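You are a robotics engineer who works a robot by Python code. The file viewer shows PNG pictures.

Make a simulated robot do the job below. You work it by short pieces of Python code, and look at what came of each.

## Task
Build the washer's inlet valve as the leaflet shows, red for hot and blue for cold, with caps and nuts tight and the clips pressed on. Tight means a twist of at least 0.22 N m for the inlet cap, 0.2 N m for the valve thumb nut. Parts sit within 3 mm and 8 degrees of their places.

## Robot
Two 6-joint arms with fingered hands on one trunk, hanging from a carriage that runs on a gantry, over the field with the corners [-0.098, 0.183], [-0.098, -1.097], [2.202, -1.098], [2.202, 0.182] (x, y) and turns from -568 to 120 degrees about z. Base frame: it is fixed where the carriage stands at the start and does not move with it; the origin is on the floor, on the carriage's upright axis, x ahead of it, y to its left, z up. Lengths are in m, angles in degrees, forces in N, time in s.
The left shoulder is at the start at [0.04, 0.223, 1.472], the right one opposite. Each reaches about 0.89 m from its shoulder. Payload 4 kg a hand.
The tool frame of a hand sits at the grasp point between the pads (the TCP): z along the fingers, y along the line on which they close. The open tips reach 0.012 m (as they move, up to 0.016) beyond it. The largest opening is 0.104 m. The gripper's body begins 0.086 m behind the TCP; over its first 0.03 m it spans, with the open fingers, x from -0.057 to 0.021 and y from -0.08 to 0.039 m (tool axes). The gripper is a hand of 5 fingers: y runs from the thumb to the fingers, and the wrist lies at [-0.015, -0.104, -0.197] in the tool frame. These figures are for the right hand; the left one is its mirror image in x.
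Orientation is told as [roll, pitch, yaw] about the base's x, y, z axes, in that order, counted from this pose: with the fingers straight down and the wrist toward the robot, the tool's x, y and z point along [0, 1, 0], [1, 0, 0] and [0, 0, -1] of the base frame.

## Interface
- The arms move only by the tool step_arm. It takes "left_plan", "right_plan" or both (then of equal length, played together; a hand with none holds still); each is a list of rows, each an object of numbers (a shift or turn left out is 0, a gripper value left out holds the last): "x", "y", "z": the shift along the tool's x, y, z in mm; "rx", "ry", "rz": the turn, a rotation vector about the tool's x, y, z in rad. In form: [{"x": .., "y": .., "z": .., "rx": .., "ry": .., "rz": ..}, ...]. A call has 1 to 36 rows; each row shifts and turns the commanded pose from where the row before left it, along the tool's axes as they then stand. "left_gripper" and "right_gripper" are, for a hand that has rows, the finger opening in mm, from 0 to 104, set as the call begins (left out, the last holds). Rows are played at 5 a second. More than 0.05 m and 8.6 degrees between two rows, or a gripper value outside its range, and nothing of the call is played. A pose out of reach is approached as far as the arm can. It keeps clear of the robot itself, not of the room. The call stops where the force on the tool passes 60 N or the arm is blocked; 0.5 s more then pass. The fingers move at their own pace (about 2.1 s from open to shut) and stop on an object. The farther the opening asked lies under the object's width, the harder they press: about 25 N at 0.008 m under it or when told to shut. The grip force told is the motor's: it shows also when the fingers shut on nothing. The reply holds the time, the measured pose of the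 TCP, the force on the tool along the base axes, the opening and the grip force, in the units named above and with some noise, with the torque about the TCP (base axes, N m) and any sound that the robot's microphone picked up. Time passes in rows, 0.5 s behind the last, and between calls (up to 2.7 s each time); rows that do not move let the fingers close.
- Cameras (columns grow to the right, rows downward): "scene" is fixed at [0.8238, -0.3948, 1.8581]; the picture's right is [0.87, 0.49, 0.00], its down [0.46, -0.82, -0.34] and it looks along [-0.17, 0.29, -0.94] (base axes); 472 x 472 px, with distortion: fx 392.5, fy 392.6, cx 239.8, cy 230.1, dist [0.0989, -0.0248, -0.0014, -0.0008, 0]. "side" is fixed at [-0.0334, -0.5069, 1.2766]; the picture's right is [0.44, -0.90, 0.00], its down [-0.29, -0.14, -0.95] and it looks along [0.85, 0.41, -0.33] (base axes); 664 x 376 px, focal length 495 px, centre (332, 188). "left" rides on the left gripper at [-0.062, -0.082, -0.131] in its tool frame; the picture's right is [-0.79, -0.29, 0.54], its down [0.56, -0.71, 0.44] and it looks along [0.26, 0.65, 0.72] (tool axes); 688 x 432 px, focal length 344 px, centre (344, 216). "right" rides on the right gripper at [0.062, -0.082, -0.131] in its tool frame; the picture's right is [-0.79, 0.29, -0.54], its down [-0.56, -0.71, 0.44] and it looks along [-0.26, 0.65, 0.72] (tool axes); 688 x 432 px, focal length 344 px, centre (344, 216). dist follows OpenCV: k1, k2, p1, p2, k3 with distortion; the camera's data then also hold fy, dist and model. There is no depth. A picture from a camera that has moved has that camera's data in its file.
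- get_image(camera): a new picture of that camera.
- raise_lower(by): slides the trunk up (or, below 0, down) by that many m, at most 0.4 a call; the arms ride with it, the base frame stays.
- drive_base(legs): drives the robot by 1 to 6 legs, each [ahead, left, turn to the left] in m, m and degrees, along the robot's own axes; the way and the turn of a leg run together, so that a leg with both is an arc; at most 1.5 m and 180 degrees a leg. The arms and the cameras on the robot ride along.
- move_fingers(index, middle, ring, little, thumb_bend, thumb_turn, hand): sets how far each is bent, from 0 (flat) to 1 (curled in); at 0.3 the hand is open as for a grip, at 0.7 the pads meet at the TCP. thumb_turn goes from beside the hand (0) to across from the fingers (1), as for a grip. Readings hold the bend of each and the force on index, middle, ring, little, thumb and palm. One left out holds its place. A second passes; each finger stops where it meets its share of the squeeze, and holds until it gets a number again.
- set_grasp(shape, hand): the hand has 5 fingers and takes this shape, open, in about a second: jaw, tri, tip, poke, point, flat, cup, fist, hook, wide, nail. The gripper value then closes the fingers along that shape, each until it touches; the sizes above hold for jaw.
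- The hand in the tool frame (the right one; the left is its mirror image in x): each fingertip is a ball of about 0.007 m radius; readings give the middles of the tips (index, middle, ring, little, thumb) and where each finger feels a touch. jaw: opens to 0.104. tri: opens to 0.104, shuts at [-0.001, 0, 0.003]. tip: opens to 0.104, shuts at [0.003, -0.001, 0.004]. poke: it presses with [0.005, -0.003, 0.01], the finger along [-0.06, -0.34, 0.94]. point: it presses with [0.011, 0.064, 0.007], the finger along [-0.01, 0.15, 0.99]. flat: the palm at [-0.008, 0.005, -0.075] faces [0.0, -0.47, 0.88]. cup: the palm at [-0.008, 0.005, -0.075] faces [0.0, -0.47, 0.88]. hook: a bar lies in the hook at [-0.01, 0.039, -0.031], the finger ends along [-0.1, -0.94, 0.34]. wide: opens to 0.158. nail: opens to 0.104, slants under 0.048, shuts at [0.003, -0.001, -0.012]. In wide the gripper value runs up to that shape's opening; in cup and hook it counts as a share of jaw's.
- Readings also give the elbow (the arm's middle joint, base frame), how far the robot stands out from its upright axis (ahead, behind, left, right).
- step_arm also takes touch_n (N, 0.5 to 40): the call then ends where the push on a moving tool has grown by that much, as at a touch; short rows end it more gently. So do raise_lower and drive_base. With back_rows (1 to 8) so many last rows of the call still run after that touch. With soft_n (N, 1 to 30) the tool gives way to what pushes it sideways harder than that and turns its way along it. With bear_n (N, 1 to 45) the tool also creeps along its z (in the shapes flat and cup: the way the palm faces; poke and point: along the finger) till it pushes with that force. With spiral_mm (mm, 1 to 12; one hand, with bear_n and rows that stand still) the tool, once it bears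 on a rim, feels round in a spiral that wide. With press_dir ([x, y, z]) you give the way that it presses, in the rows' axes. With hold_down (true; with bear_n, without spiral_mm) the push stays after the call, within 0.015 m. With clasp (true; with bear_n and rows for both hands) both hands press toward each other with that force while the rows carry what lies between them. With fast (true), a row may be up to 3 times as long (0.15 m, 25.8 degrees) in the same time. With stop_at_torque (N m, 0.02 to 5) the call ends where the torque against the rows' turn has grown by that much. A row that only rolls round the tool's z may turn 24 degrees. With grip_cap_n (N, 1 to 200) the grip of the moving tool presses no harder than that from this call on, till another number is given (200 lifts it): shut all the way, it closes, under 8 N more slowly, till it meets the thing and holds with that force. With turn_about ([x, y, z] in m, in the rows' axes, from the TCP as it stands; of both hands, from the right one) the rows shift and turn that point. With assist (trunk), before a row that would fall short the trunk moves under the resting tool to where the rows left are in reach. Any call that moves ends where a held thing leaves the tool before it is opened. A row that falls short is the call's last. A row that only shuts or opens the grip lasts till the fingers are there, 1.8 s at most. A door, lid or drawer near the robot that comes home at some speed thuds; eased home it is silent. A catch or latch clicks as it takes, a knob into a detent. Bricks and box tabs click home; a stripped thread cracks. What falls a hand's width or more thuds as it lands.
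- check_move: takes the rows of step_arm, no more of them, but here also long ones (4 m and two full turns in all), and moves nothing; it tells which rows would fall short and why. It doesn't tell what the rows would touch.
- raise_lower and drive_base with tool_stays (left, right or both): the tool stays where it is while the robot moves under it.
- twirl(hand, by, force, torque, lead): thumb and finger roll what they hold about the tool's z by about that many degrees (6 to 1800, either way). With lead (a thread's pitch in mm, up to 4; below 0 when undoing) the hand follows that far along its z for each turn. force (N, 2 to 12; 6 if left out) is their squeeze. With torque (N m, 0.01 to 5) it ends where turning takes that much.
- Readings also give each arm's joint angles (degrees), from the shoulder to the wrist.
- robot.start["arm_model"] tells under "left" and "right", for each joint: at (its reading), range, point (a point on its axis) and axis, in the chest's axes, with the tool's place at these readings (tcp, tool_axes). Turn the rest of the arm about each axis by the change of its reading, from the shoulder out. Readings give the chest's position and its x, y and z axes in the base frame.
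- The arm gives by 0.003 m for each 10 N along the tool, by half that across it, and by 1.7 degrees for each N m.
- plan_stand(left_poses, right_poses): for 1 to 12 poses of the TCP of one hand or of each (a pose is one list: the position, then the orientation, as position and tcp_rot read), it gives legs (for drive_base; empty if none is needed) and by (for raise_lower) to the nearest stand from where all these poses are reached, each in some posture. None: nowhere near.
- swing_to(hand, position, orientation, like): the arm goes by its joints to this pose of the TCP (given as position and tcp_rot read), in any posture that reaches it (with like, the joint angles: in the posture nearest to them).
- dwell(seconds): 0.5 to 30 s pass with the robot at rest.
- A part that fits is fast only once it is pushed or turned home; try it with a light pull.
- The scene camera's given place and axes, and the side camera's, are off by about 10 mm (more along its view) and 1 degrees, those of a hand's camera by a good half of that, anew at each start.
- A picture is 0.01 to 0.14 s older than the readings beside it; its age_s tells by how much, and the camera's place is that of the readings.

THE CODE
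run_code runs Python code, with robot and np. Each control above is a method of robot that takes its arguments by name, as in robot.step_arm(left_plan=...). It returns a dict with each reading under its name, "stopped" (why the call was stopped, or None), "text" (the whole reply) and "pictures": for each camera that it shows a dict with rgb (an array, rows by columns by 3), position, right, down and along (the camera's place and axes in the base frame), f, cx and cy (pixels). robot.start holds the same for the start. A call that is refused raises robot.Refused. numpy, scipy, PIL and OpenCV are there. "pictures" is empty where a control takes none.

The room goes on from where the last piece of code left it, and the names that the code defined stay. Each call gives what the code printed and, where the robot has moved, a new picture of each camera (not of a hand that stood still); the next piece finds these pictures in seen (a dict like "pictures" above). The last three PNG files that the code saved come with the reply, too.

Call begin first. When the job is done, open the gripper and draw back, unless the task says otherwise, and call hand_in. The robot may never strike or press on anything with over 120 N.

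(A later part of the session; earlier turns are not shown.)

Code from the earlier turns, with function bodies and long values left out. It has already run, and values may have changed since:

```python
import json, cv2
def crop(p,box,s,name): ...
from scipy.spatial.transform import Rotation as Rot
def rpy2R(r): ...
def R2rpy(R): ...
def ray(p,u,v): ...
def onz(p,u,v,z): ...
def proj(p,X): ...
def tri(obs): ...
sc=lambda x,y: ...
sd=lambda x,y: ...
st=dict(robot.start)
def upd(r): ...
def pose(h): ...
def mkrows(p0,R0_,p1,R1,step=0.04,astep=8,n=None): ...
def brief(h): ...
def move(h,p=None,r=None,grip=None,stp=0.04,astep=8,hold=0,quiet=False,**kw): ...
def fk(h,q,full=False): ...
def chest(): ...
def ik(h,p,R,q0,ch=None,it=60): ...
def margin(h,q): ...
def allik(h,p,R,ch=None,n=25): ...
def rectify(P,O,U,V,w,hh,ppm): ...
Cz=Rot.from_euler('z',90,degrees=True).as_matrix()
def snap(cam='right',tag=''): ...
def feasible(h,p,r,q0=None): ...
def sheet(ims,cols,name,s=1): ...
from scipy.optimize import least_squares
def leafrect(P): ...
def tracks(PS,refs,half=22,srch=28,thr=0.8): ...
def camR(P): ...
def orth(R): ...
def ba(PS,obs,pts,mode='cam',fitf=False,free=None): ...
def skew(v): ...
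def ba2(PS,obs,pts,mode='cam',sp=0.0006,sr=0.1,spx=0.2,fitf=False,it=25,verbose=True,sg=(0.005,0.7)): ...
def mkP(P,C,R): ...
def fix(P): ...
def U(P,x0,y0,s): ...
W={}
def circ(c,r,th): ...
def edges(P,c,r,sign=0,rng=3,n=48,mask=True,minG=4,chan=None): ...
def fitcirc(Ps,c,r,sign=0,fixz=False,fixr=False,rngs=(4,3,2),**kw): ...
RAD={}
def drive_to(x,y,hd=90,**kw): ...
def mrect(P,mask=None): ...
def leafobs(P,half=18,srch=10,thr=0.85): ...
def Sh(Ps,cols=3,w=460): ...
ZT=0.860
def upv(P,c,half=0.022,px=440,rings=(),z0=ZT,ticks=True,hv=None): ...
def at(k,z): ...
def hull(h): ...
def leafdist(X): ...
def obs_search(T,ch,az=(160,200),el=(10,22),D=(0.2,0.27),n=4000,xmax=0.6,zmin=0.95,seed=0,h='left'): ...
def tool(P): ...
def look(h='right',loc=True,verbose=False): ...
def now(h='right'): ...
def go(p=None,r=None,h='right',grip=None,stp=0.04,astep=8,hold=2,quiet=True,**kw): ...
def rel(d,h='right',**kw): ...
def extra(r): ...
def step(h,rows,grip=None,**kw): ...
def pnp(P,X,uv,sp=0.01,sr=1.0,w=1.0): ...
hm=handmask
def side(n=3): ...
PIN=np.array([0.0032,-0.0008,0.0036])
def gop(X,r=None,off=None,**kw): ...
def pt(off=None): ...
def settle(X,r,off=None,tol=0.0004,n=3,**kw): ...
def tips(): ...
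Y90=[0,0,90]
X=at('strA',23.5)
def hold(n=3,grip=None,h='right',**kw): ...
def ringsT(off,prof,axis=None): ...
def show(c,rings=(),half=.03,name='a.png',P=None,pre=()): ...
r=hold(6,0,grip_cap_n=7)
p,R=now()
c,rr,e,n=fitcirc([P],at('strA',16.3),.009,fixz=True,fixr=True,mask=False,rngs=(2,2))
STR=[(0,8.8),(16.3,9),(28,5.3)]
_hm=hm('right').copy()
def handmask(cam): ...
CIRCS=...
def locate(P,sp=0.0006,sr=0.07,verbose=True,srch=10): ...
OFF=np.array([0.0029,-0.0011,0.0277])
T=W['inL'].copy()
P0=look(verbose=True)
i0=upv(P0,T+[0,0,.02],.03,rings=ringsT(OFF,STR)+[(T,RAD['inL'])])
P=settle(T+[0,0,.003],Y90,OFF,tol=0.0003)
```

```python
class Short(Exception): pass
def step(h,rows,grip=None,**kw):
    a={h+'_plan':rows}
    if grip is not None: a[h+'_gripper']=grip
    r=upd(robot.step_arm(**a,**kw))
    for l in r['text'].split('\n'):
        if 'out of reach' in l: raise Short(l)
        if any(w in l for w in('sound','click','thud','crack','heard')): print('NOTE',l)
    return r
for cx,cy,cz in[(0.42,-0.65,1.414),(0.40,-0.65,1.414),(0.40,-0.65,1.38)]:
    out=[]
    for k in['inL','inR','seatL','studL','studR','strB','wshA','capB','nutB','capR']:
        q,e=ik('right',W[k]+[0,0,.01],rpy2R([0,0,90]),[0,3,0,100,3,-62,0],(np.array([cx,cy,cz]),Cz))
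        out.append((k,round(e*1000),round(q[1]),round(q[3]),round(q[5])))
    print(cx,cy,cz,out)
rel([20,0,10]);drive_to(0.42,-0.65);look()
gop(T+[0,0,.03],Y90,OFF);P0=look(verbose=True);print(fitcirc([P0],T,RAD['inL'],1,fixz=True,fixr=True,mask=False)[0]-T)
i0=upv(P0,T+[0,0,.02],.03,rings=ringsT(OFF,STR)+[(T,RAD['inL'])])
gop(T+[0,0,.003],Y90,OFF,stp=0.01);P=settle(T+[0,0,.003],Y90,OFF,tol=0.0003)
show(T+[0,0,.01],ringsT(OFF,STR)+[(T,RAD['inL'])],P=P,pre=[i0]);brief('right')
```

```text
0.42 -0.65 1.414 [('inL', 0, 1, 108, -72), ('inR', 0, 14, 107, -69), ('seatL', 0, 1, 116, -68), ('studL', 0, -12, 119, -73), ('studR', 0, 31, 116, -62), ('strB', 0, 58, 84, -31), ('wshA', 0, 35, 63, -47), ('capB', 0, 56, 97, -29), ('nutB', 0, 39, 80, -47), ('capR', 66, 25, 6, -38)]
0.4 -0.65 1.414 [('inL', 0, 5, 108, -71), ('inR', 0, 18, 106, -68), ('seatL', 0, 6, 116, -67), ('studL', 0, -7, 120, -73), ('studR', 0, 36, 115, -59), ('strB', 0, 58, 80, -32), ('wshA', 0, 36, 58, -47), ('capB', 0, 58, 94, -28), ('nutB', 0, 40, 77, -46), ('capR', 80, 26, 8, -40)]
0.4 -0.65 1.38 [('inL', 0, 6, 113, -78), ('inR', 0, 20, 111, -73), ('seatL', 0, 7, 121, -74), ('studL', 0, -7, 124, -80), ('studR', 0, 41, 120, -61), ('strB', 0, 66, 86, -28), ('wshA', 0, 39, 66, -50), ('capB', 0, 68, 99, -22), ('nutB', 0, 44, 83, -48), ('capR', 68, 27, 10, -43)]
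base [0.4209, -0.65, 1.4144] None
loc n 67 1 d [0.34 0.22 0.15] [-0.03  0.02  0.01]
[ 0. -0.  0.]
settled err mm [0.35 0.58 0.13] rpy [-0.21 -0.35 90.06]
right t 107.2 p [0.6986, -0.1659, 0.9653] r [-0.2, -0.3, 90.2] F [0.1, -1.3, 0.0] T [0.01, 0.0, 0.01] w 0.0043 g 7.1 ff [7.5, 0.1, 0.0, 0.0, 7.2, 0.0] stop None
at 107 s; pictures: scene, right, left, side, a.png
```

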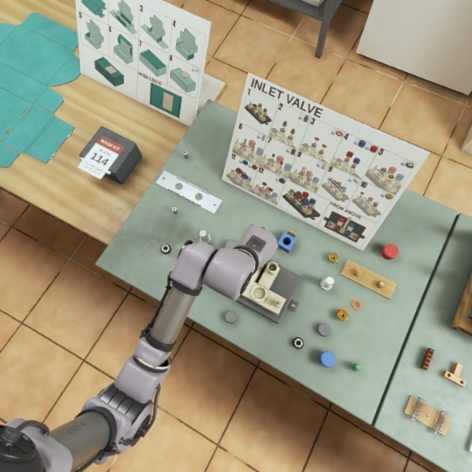

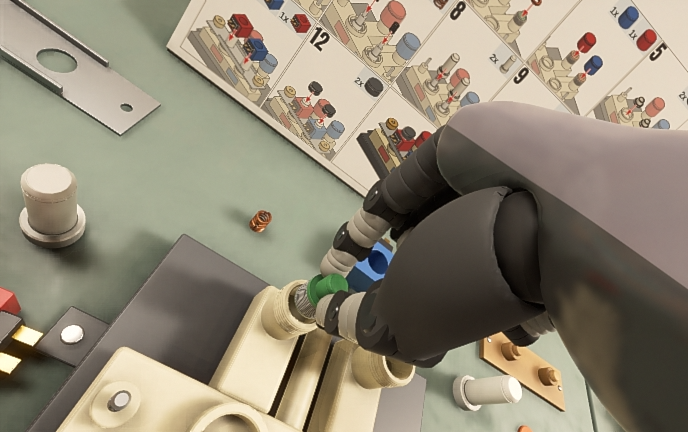

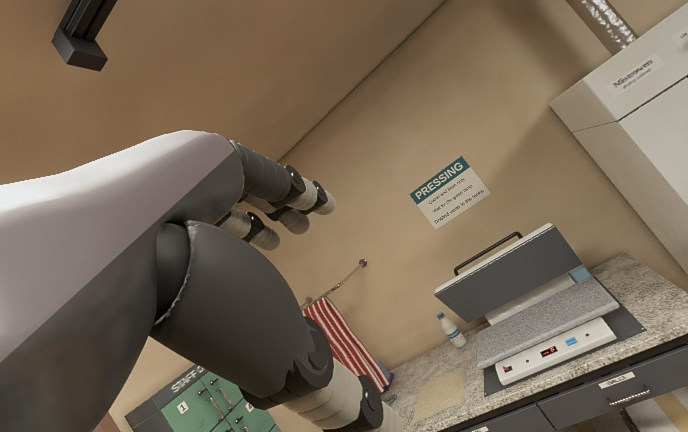

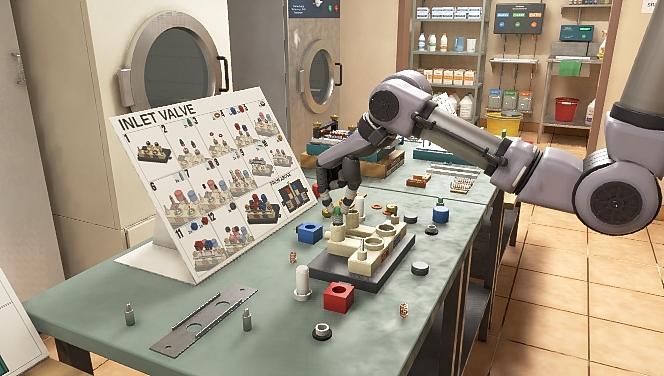

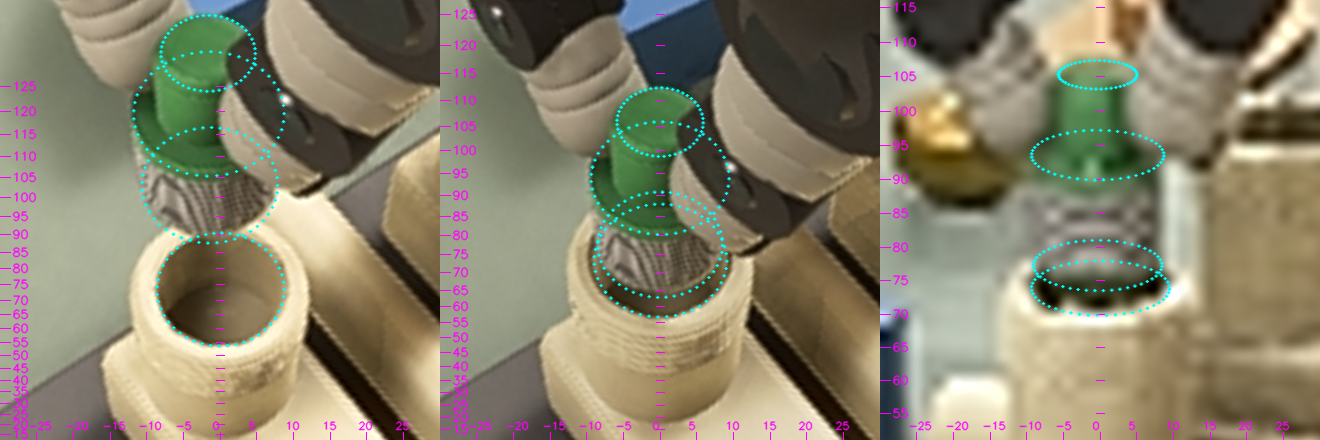

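```python
def down(mm,tn=2.5,dxy=(0,0),stp=0.0015,**kw):
    r=rel([dxy[0],dxy[1],-mm],touch_n=tn,stp=stp,hold=0,**kw);return r
rel([-0.3,-0.5,-1]);look();print((pt(OFF)-T)*1000)
r=down(17);P=look();print((pt(OFF)-T)*1000);brief('right')
show(T,ringsT(OFF,STR)+[(T,RAD['inL'])],P=P);
```

```text
[ 0.0152 -0.8447  1.6383]
[  0.1773  -0.5986 -14.267 ]
right t 110.6 p [0.6971, -0.1669, 0.9477] r [-0.2, -0.3, 90.2] F [0.0, -0.2, 0.4] T [-0.01, -0.02, 0.02] w 0.0043 g 7.2 ff [8.1, 0.0, 0.1, 0.1, 7.3, 0.0] stop None
at 111 s; pictures: scene, right, side, a.png
```

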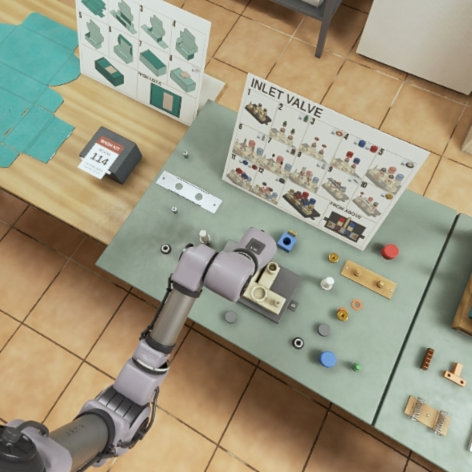

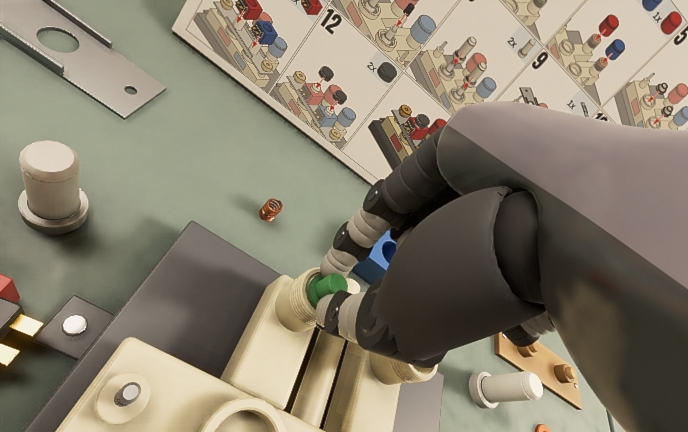

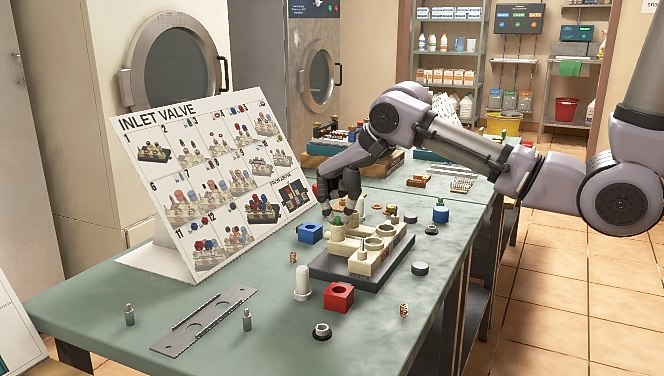

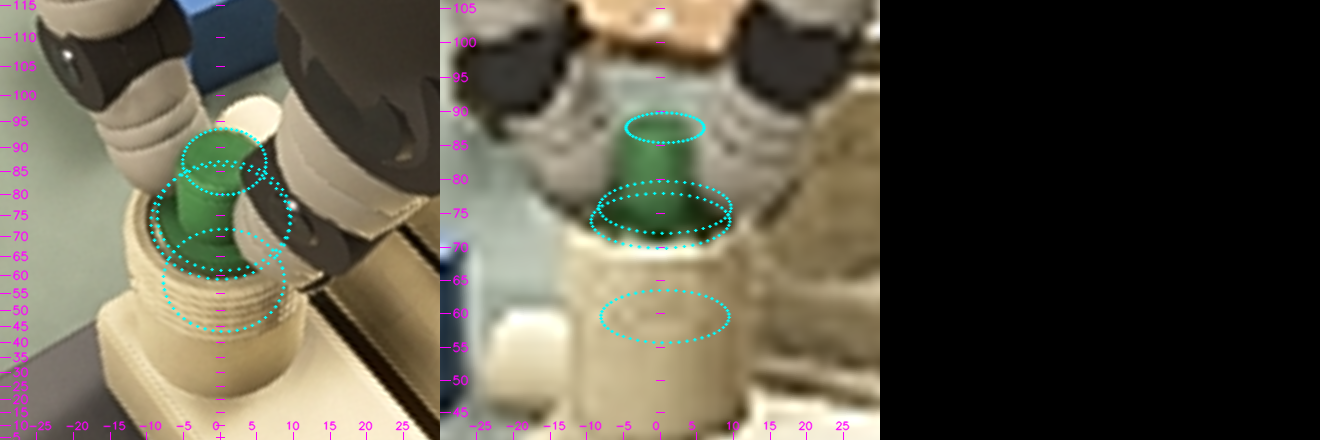

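```python
r=down(5,tn=2,stp=0.001);P=look();print((pt(OFF)-T)*1000);brief('right')
hold(4,22);rel([0,0,35],stp=0.01);P=look()
print(fitcirc([P],T+[0,0,.011],.0053,fixr=True,mask=False))
show(T,[(T,RAD['inL']),(T+[0,0,.011],.0053)],P=P,half=.022);
```

```text
right t 111.4 p [0.6971, -0.1666, 0.9476] r [-0.2, -0.3, 90.2] F [-0.1, 0.7, 0.1] T [-0.01, 0.03, -0.01] w 0.006 g 7.1 ff [8.6, 0.0, 0.1, 0.0, 7.6, 0.0] stop stopped in row 2 (right hand): the force on the tool changed by as much as was asked; the commanded pose now lies on the row's line, as far along as the tool got
[  0.1368  -0.3515 -14.3889]
right t 111.4 p [0.6971, -0.1666, 0.9476] r [-0.2, -0.3, 90.2] F [-0.1, 0.7, 0.1] T [-0.01, 0.03, -0.01] w 0.006 g 7.1 ff [8.6, 0.0, 0.1, 0.0, 7.6, 0.0] stop None
(array([ 0.7003, -0.1605,  0.9322]), np.float64(0.005299999961562103), 0.2898535411541655, 1)
at 115 s; pictures: scene, right, side, a.png
```

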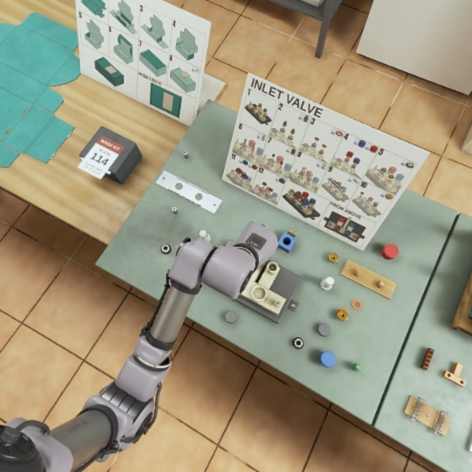

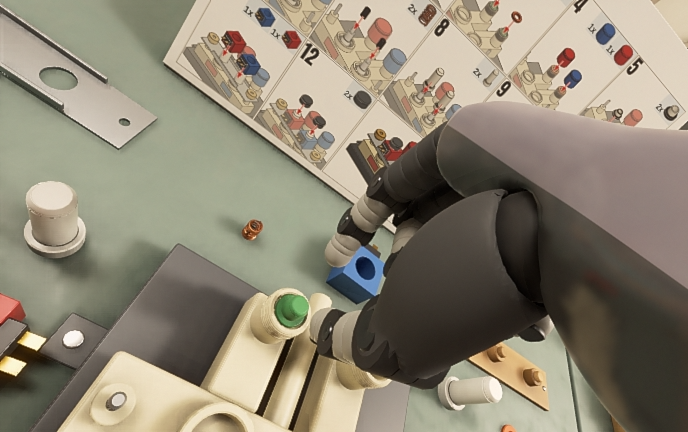

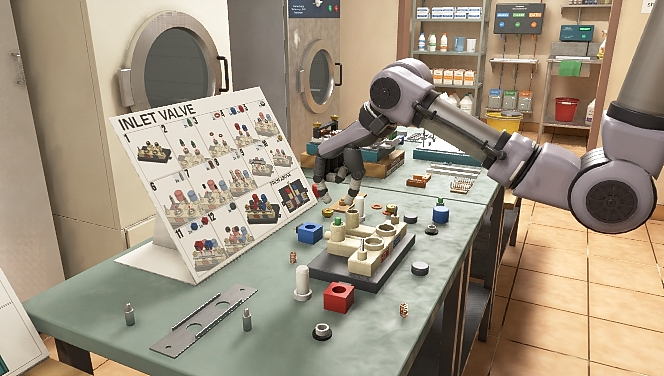

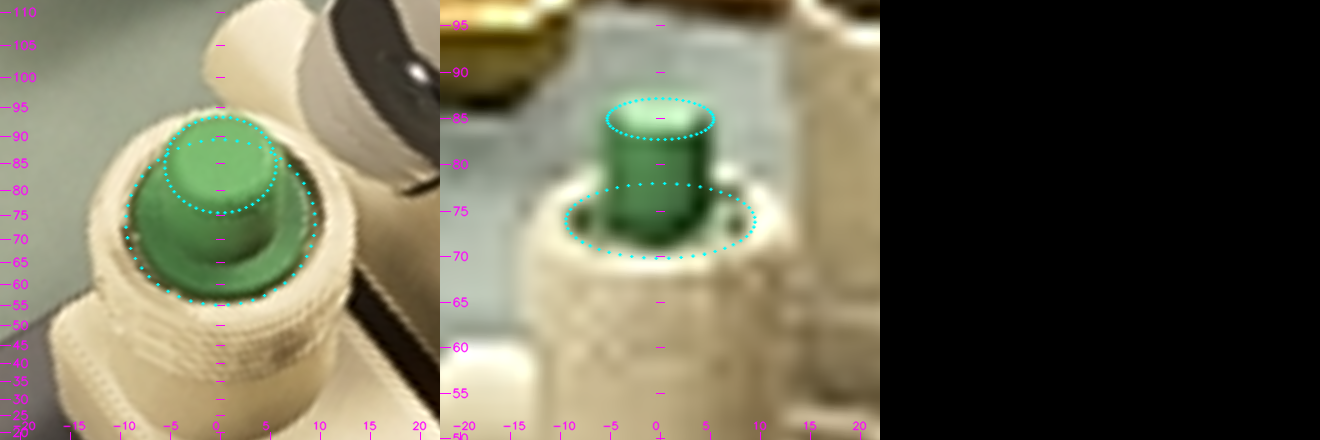

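```python
def settle(X,r=None,off=None,tol=0.0005,n=3,gain=0.7,**kw):
    for i in range(n):
        P=look();e=np.array(X)-pt(off)
        R=now()[1] if r is None else rpy2R(r) if np.ndim(r)==1 else r
        ea=np.degrees(Rot.from_matrix(R@now()[1].T).magnitude())
        if np.linalg.norm(e)<tol and ea<0.6: break
        if ea>=0.6: gop(X,R,off,**kw)
        else: rel(e*1000*(gain if np.linalg.norm(e)<0.002 else 1),**kw)
    else: P=look()
    print('settled err mm',((pt(off)-X)*1000).round(2),'rpy',R2rpy(now()[1]).round(2));return P
def ringsW(k,prof): return [(at(k,z),r/1000) for z,r in prof]
def approach(k,zp,opn,ring,prof,r=Y90,hov=25,zsafe=0.985,off=None,half=.03,upd_=True,sign=0):
    p,R=now()
    if p[2]<zsafe-0.003: go([p[0],p[1],zsafe])
    X=at(k,zp);o=PIN if off is None else off
    gop([X[0],X[1],max(zsafe-o[2],X[2]+hov/1000)],r,off,grip=opn)
    look();gop(X+[0,0,hov/1000],r,off,touch_n=3,stp=0.02);P0=look()
    c,rr,e,n=fitcirc([P0],at(k,ring[0]),ring[1]/1000,sign,fixz=True,fixr=True,mask=False,rngs=(3,2))
    print('fit shift',((c-at(k,ring[0]))*1000).round(2),'res',round(e,2))
    if upd_ and e<0.6 and np.linalg.norm(c[:2]-W[k][:2])<0.002: W[k][:2]=(W[k][:2]+c[:2])/2
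    X=at(k,zp);settle(X+[0,0,hov/1000],r,off,tol=0.001,n=1)
    res=gop(X,None,off,touch_n=2,stp=0.008)
    P=settle(X,None,off,touch_n=2) if not res['stopped'] else look()
    rg=ringsW(k,prof);c=at(k,zp)
    sheet([upv(P0,c,half,rings=rg),upv(P,c,half,rings=rg),upv(side(),c,half,rings=rg)],3,'a.png');print(tips())
def grab(k,prof,cap=7,lift=30,half=.03,z0=None):
    global OFF
    look();c=at(k,0) if z0 is None else np.r_[W[k][:2],z0]
    p,R=now();OFF=R.T@(c-p)
    r=hold(6,0,grip_cap_n=cap);brief('right');print(tips(),[l for l in r['text'].split('\n') if 'right_touch' in l])
    P=look();hz=np.array([0,0,max(z for z,_ in prof)/2000]);i0=upv(P,pt(OFF)+hz,half,rings=ringsT(OFF,prof));print('OFF',OFF)
    rel([0,0,lift],stp=0.008);P=look();brief('right')
    return show(pt(OFF)+hz,ringsT(OFF,prof),P=P,pre=[i0],half=half,name='b.png')
STR=[(0,8.3),(16,9),(28,5.3)]
approach('strB',24.5,22,(16,9),STR)
```

```text
Traceback (most recent call last):
  File "code34", line 17, in approach
    gop([X[0],X[1],max(zsafe-o[2],X[2]+hov/1000)],r,off,grip=opn)
    ~~~^^^^^^^^^^^^^^^^^^^^^^^^^^^^^^^^^^^^^^^^^^^^^^^^^^^^^^^^^^
  File "code28", line 5, in gop
    return go(np.array(X)-R@(PIN if off is None else off),R,**kw)
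  File "code24", line 19, in go
    res=step(h,rows[:36],grip,**kw);rows=rows[36:]
  File "code31", line 8, in step
    if 'out of reach' in l: raise Short(l)
                            ^^^^^^^^^^^^^^
Short: right hand out of reach, approached as far as the arm can: row 8 (row 8: the arm can't take that pose from this posture; short by 0.02 m and 0.0 degrees)
at 117 s; pictures: scene, right, side
```

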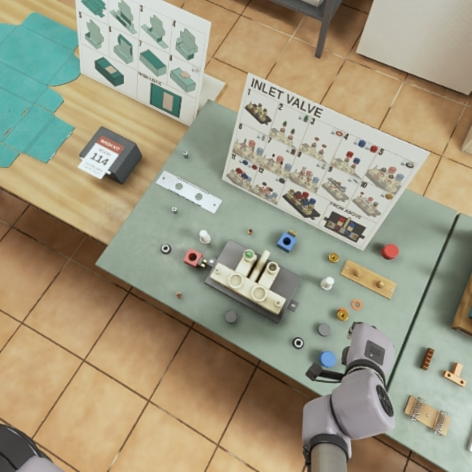

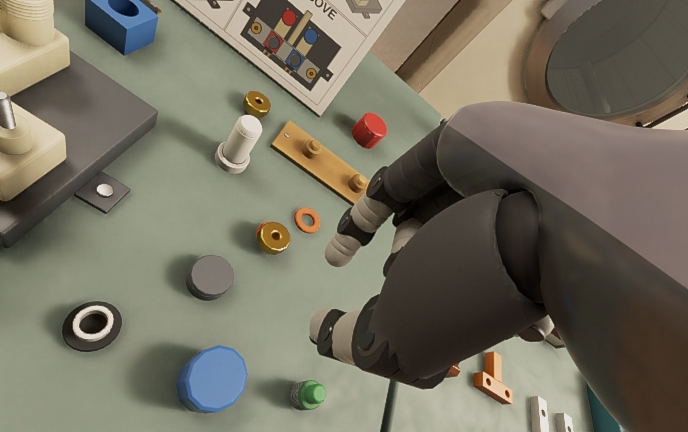

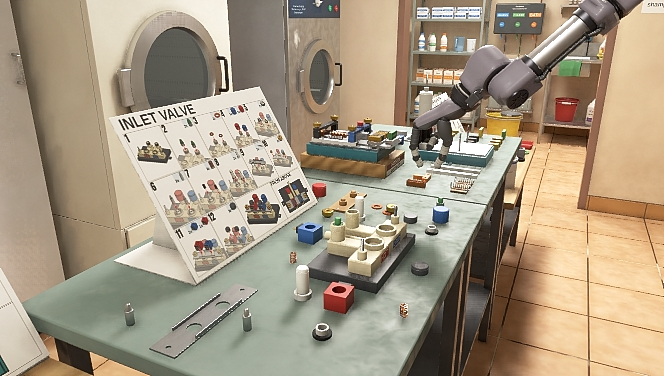

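```python
print(st['right_joint angles'],st['right_position'])
go([0.75,-0.18,0.985],Y90);print(st['right_joint angles'])
def stand(X,dx=0.33,dy=0.47,tol=0.05):
    c,C=chest();b=np.array([X[0]-dx,X[1]-dy])
    if np.linalg.norm(b-c[:2])>tol: drive_to(*b)
stand(W['strB'],dx=0.36,dy=0.44)
approach('strB',24.5,22,(16,9),STR);print(st['right_joint angles'])
```

```text
[-46.8, 85.7, 0.0, 100.7, 30.0, -12.8, 56.3] [0.9777, -0.2486, 0.9838]
[-1.1, 14.7, 0.0, 115.5, 11.9, -76.5, 6.5]
base [0.6704, -0.7086, 1.4136] None
fit shift [0.61 0.85 0.  ] res 0.37
settled err mm [0.59 0.31 0.49] rpy [-0.09  0.19 90.08]
settled err mm [ 0.61  0.35 -0.5 ] rpy [-0.11  0.18 89.96]
(array([0.0073, 0.0174, 0.0039]), array([-0.0007, -0.019 ,  0.0028]))
[-8.2, 18.2, 0.0, 103.5, 15.0, -58.0, 4.9]
at 129 s; pictures: scene, right, left, side, a.png
```

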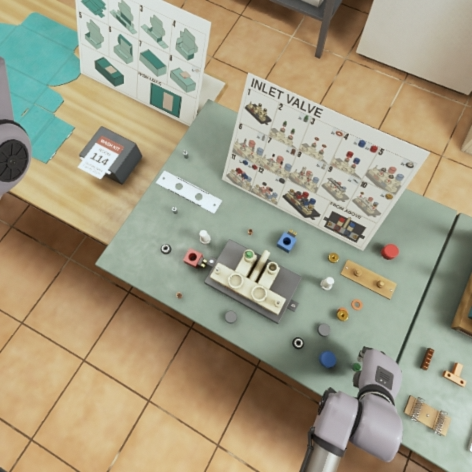

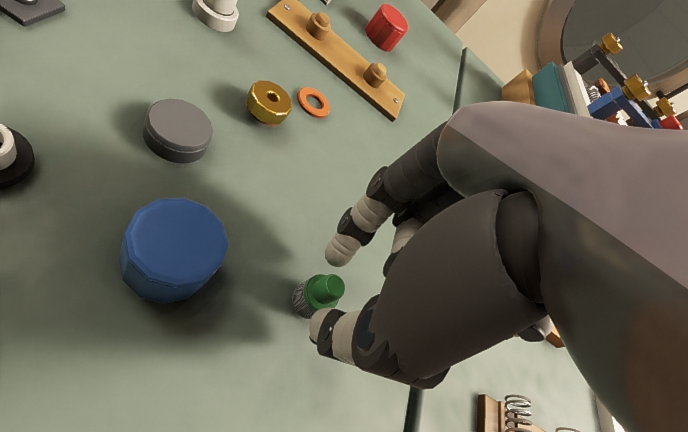

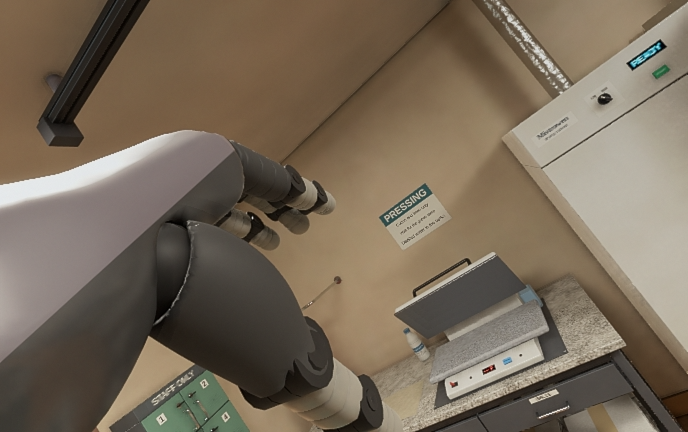

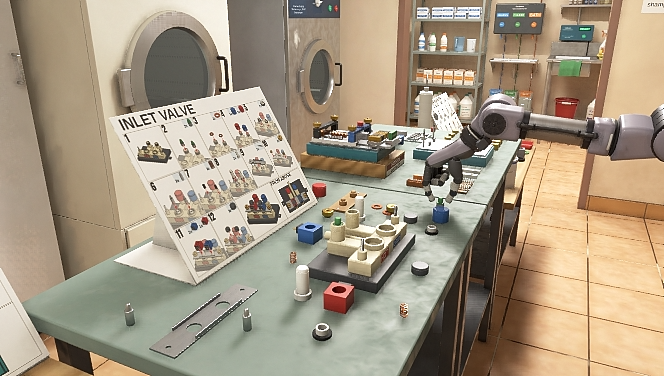

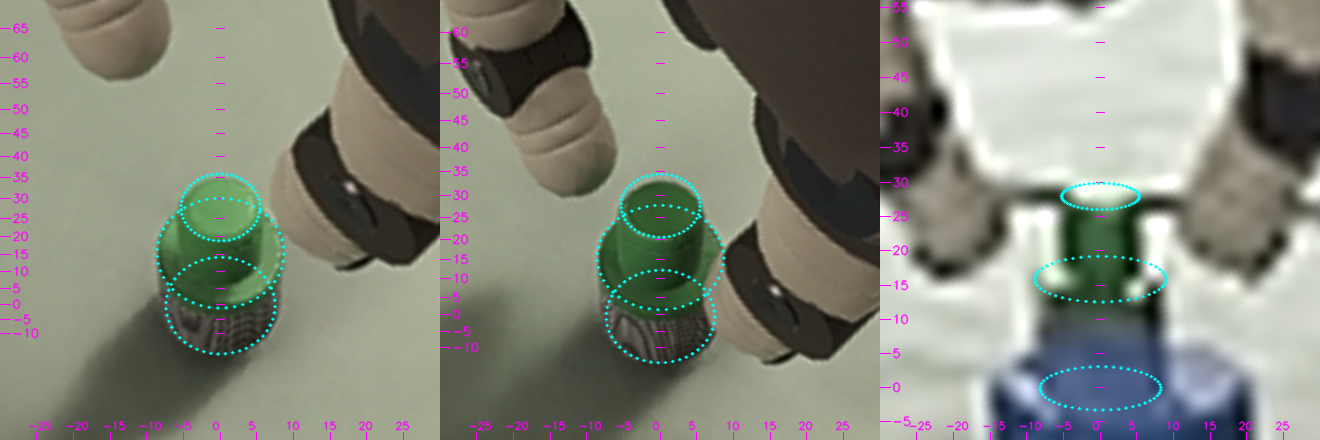

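```python
rel([-0.8,-0.5,0.3])
W['strB'][:2]+=[-0.0003,-0.0005]
P=grab('strB',STR)
```

```text
right t 132.4 p [1.0344, -0.2684, 0.8885] r [-0.1, 0.2, 90.0] F [-0.1, -0.3, 0.1] T [-0.01, 0.01, 0.0] w 0.0071 g 7.0 ff [5.9, 0.0, 0.1, 0.0, 6.0, 0.0] stop None
(array([0.0062, 0.0093, 0.0042]), array([-0.0007, -0.0129,  0.0029])) ['right_touch: [[0.0049, 0.0044, 0.0035], -, -, -, [0.001, -0.0063, 0.0031]]']
OFF [ 0.003  -0.0001  0.0285]
right t 133.7 p [1.0346, -0.2681, 0.917] r [-0.1, 0.2, 90.0] F [-0.3, 0.0, -0.8] T [-0.02, 0.03, 0.0] w 0.0071 g 6.9 ff [5.9, 0.0, 0.0, 0.1, 6.0, 0.0] stop None
at 134 s; pictures: scene, right, side, b.png
```

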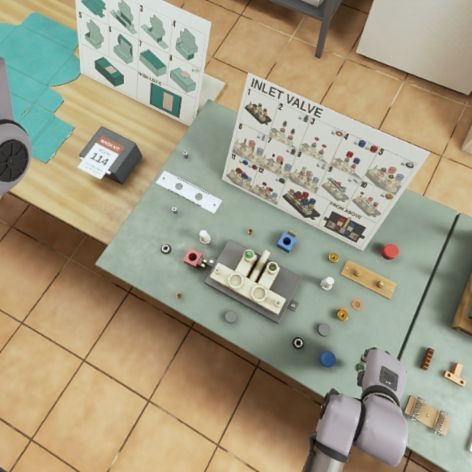

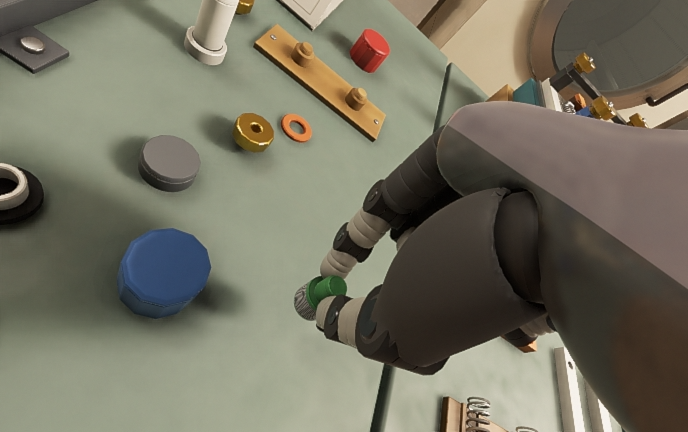

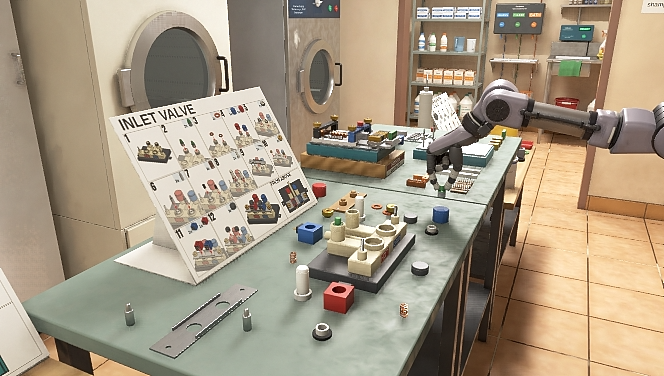

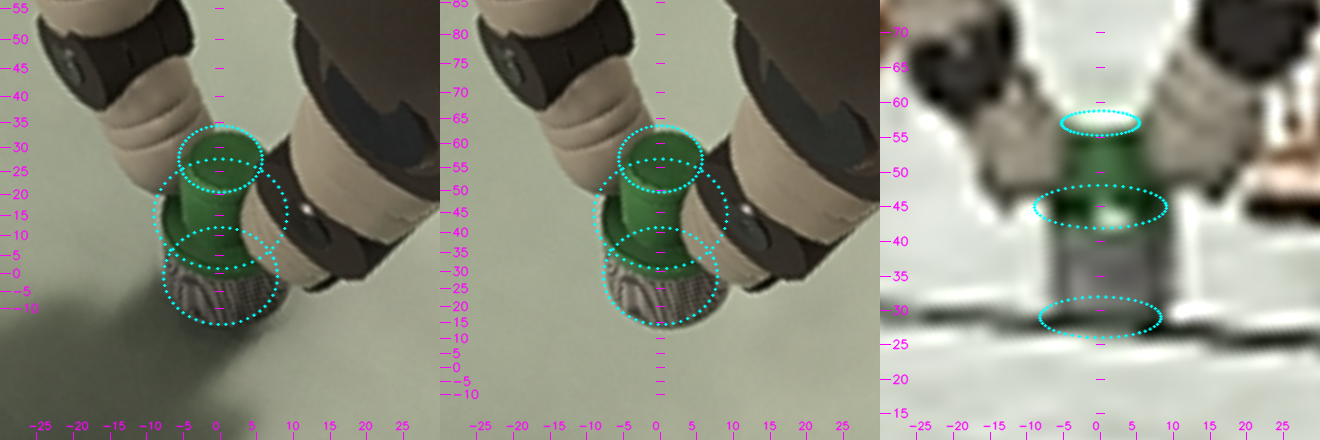

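```python
def nudge(P,dr,dd,off=None):
    global OFF
    c=pt(OFF);a=c-P['position'];a/=np.linalg.norm(a);r=np.cross(a,[0,0,1.]);r/=np.linalg.norm(r);d=np.cross(a,r)
    xy=np.linalg.solve(np.array([r[:2],d[:2]]),np.array([dr,dd])/1000)
    OFF=OFF+now()[1].T@np.r_[xy,0];print('OFF',OFF)
def carry(T,prof,trings,r=Y90,gap=3,hov=30,zsafe=0.995,dx=0.33,dy=0.47,half=.03,tol=0.05):
    p,R=now()
    if p[2]<zsafe-0.002: go([p[0],p[1],zsafe],stp=0.025)
    stand(T,dx,dy,tol);look()
    R=rpy2R(r) if np.ndim(r)==1 else r
    p=np.array(T)+[0,0,hov/1000]-R@OFF
    go([p[0],p[1],max(p[2],zsafe)],R,stp=0.03);look()
    go(p,R,touch_n=2,stp=0.015);P0=look(verbose=True)
    i0=upv(P0,T+[0,0,hov/1500],half,rings=ringsT(OFF,prof)+trings)
    settle(T+[0,0,hov/1000],R,OFF,tol=0.001,n=1)
    gop(T+[0,0,gap/1000],None,OFF,stp=0.008,touch_n=2);P=settle(T+[0,0,gap/1000],None,OFF,tol=0.0005,touch_n=2)
    show(T+[0,0,.01],ringsT(OFF,prof)+trings,P=P,pre=[i0],half=half);brief('right');return P
OFF=np.array([0.003,-0.0016,0.0283]);T=W['inR'].copy()
P=carry(T,STR,[(T,RAD['inR'])])
```

```text
base [0.4307, -0.635, 1.4147] None
loc n 67 3 d [ 0.06 -0.27  0.57] [ 0.01 -0.02  0.04]
settled err mm [ 0.5   0.03 -0.11] rpy [ 0.14 -0.2  89.98]
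settled err mm [-0.09  0.31 -0.32] rpy [ 0.17 -0.19 90.  ]
right t 143.1 p [0.7634, -0.1657, 0.9652] r [0.2, -0.2, 90.0] F [0.8, -0.5, 0.8] T [-0.01, 0.0, -0.01] w 0.0092 g 3.7 ff [3.0, 0.0, 0.0, 0.1, 3.0, 0.0] stop None
at 143 s; pictures: scene, right, left, side, a.png
```

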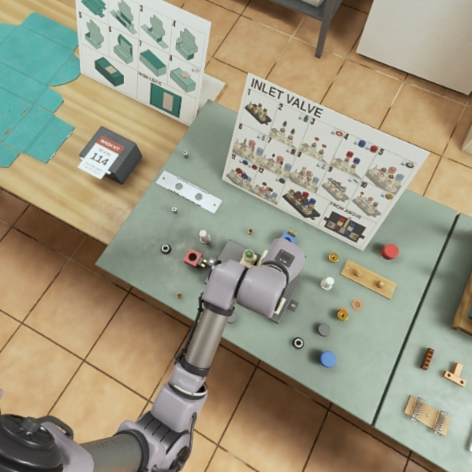

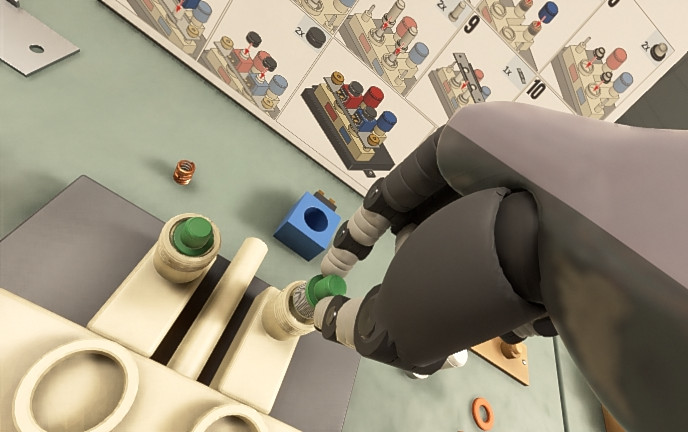

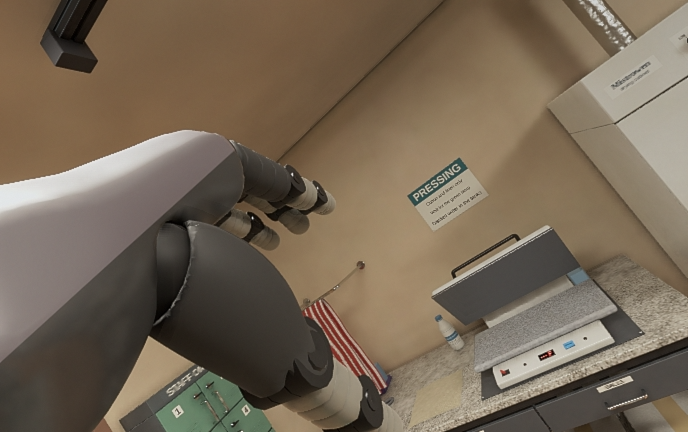

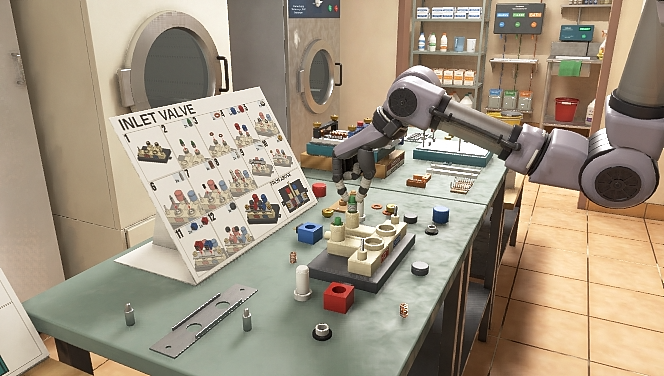

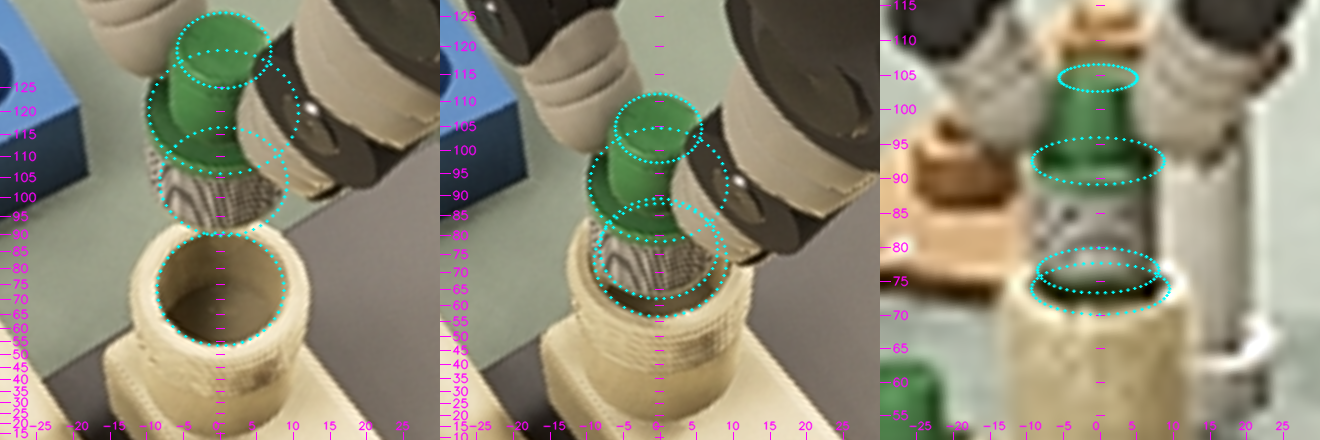

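```python
OFF=np.array([0.0031,-0.0009,0.0283])
rel([0,-0.6,-0.5]);look();print((pt(OFF)-T)*1000)
r=down(19,tn=2);P=look();d=(pt(OFF)-T)*1000;print(d);brief('right')
i0=upv(P,T,.03,rings=ringsT(OFF,STR))
if d[2]<-12:
    hold(4,22);rel([0,0,35],stp=0.01);P=look()
show(T,[(T,RAD['inL']),(T+[0,0,.0118],.0053)],P=P,half=.022,pre=[i0]);
```

```text
[-0.1985  0.9346  2.657 ]
right t 147.2 p [0.7617, -0.1638, 0.9457] r [0.2, -0.2, 90.0] F [1.2, -0.5, 0.1] T [0.0, -0.03, 0.03] w 0.0094 g 4.8 ff [4.6, 0.0, 0.0, 0.0, 4.1, 0.1] stop stopped in row 13 (right hand): the force on the tool changed by as much as was asked; the commanded pose now lies on the row's line, as far along as the tool got
[ -0.1736   1.2938 -16.1576]
right t 147.2 p [0.7617, -0.1638, 0.9457] r [0.2, -0.2, 90.0] F [1.2, -0.5, 0.1] T [0.0, -0.03, 0.03] w 0.0094 g 4.8 ff [4.6, 0.0, 0.0, 0.0, 4.1, 0.1] stop None
at 150 s; pictures: scene, right, side, a.png
```

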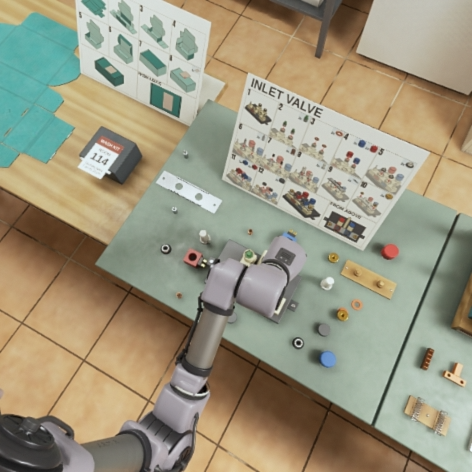

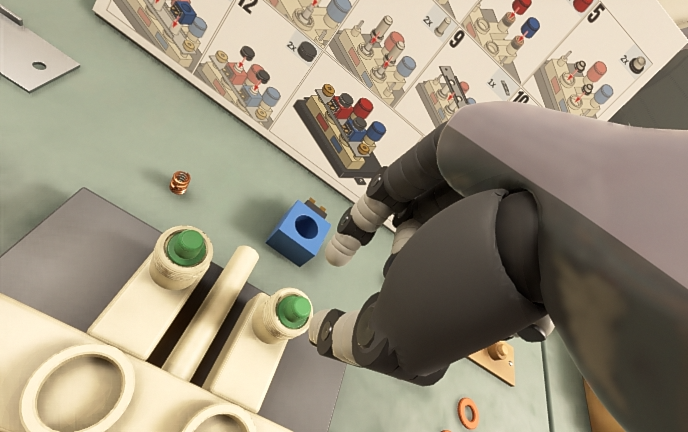

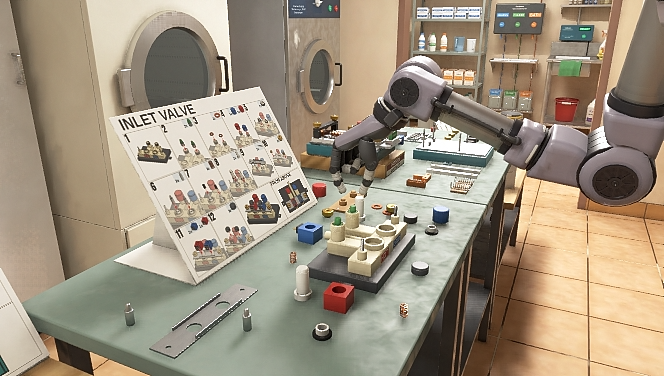

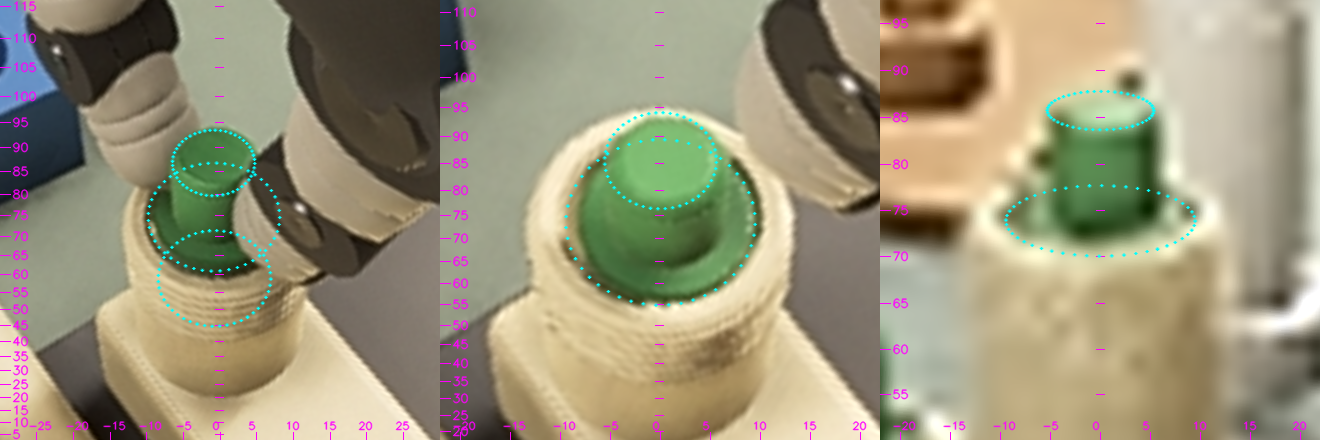

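```python
go([0.76,-0.17,0.99]);stand(W['nutB']);
NUT=[(3,12.4),(13,12.4),(13,4)]
approach('nutB',11.5,38,(15.7,12.3),[(6,12.4),(15.7,12.3),(15.7,4.2)],upd_=False)
```

```text
base [0.6275, -0.6487, 1.4144] None
fit shift [0.86 0.72 0.  ] res 0.44
settled err mm [ 0.6  -0.25 -0.46] rpy [-0.04  0.22 89.96]
settled err mm [0.24 0.09 0.14] rpy [-0.11  0.23 89.96]
(array([0.0093, 0.0247, 0.0038]), array([ 0.0002, -0.0259,  0.0017]))
at 161 s; pictures: scene, right, left, side, a.png
```

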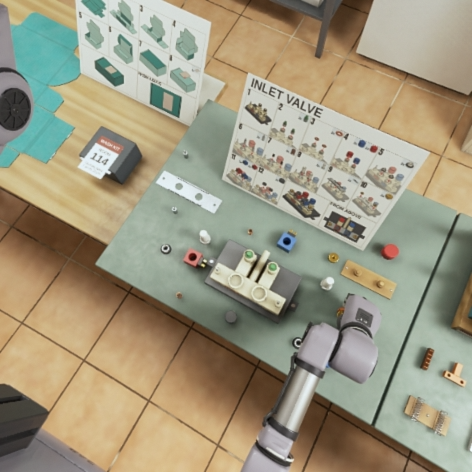

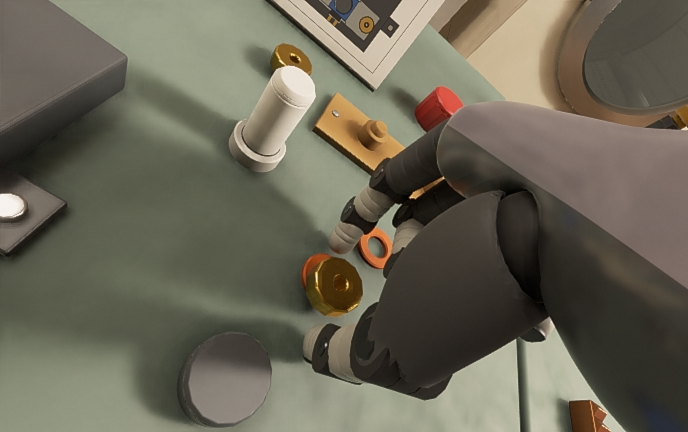

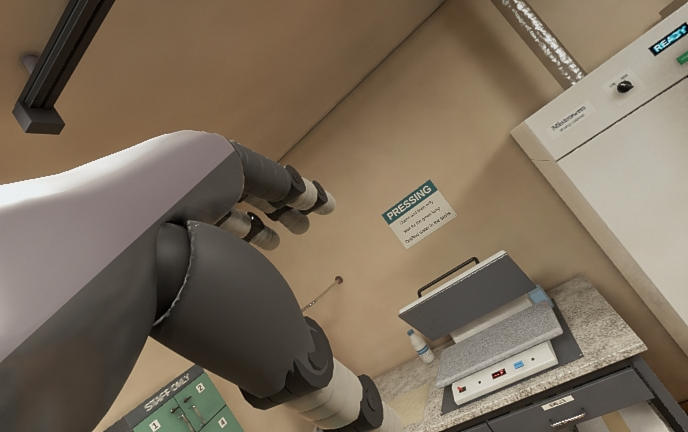

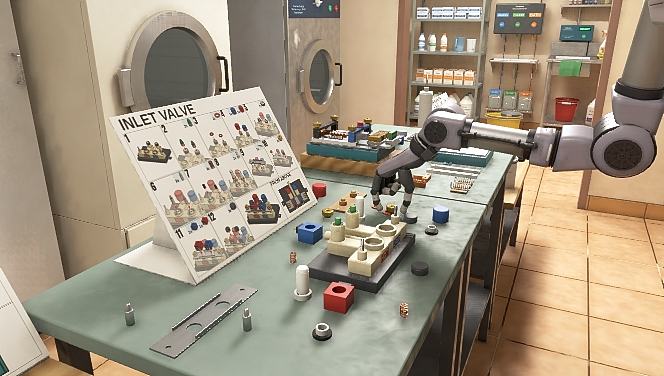

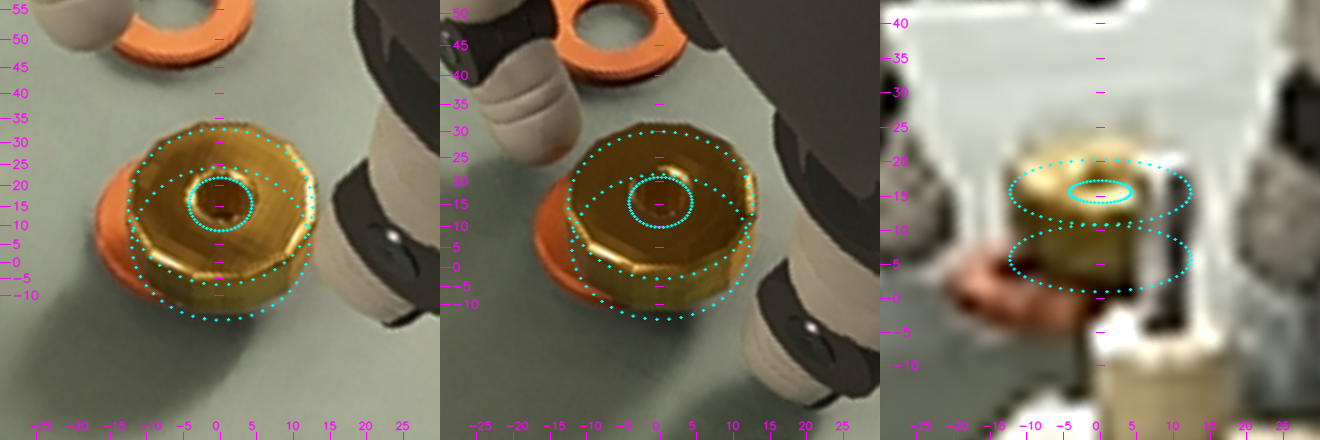

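```python
rel([0.6,0.3,1.2])
NUT=[(4,12.4),(14.5,12.3),(14.5,4.2)]
P=grab('nutB',NUT,cap=7,z0=0.863)
```

```text
right t 163.7 p [0.9615, -0.1767, 0.8756] r [-0.1, 0.3, 90.0] F [0.1, -0.3, 0.6] T [-0.03, 0.0, 0.02] w 0.0217 g 6.8 ff [6.5, 0.1, 0.0, 0.1, 6.1, 0.1] stop None
(array([0.0063, 0.0185, 0.0038]), array([-0.0011, -0.0173,  0.0031])) ['right_touch: [[0.0061, 0.014, 0.0042], -, -, -, [0.0025, -0.0117, 0.0029]]']
OFF [ 0.0036 -0.0009  0.0132]
right t 165.0 p [0.9616, -0.1758, 0.9059] r [-0.1, 0.3, 90.0] F [0.7, -0.4, 0.0] T [0.03, 0.01, -0.01] w 0.0226 g 7.0 ff [6.5, 0.0, 0.1, 0.0, 6.3, 0.1] stop None
at 165 s; pictures: scene, right, side, b.png
```

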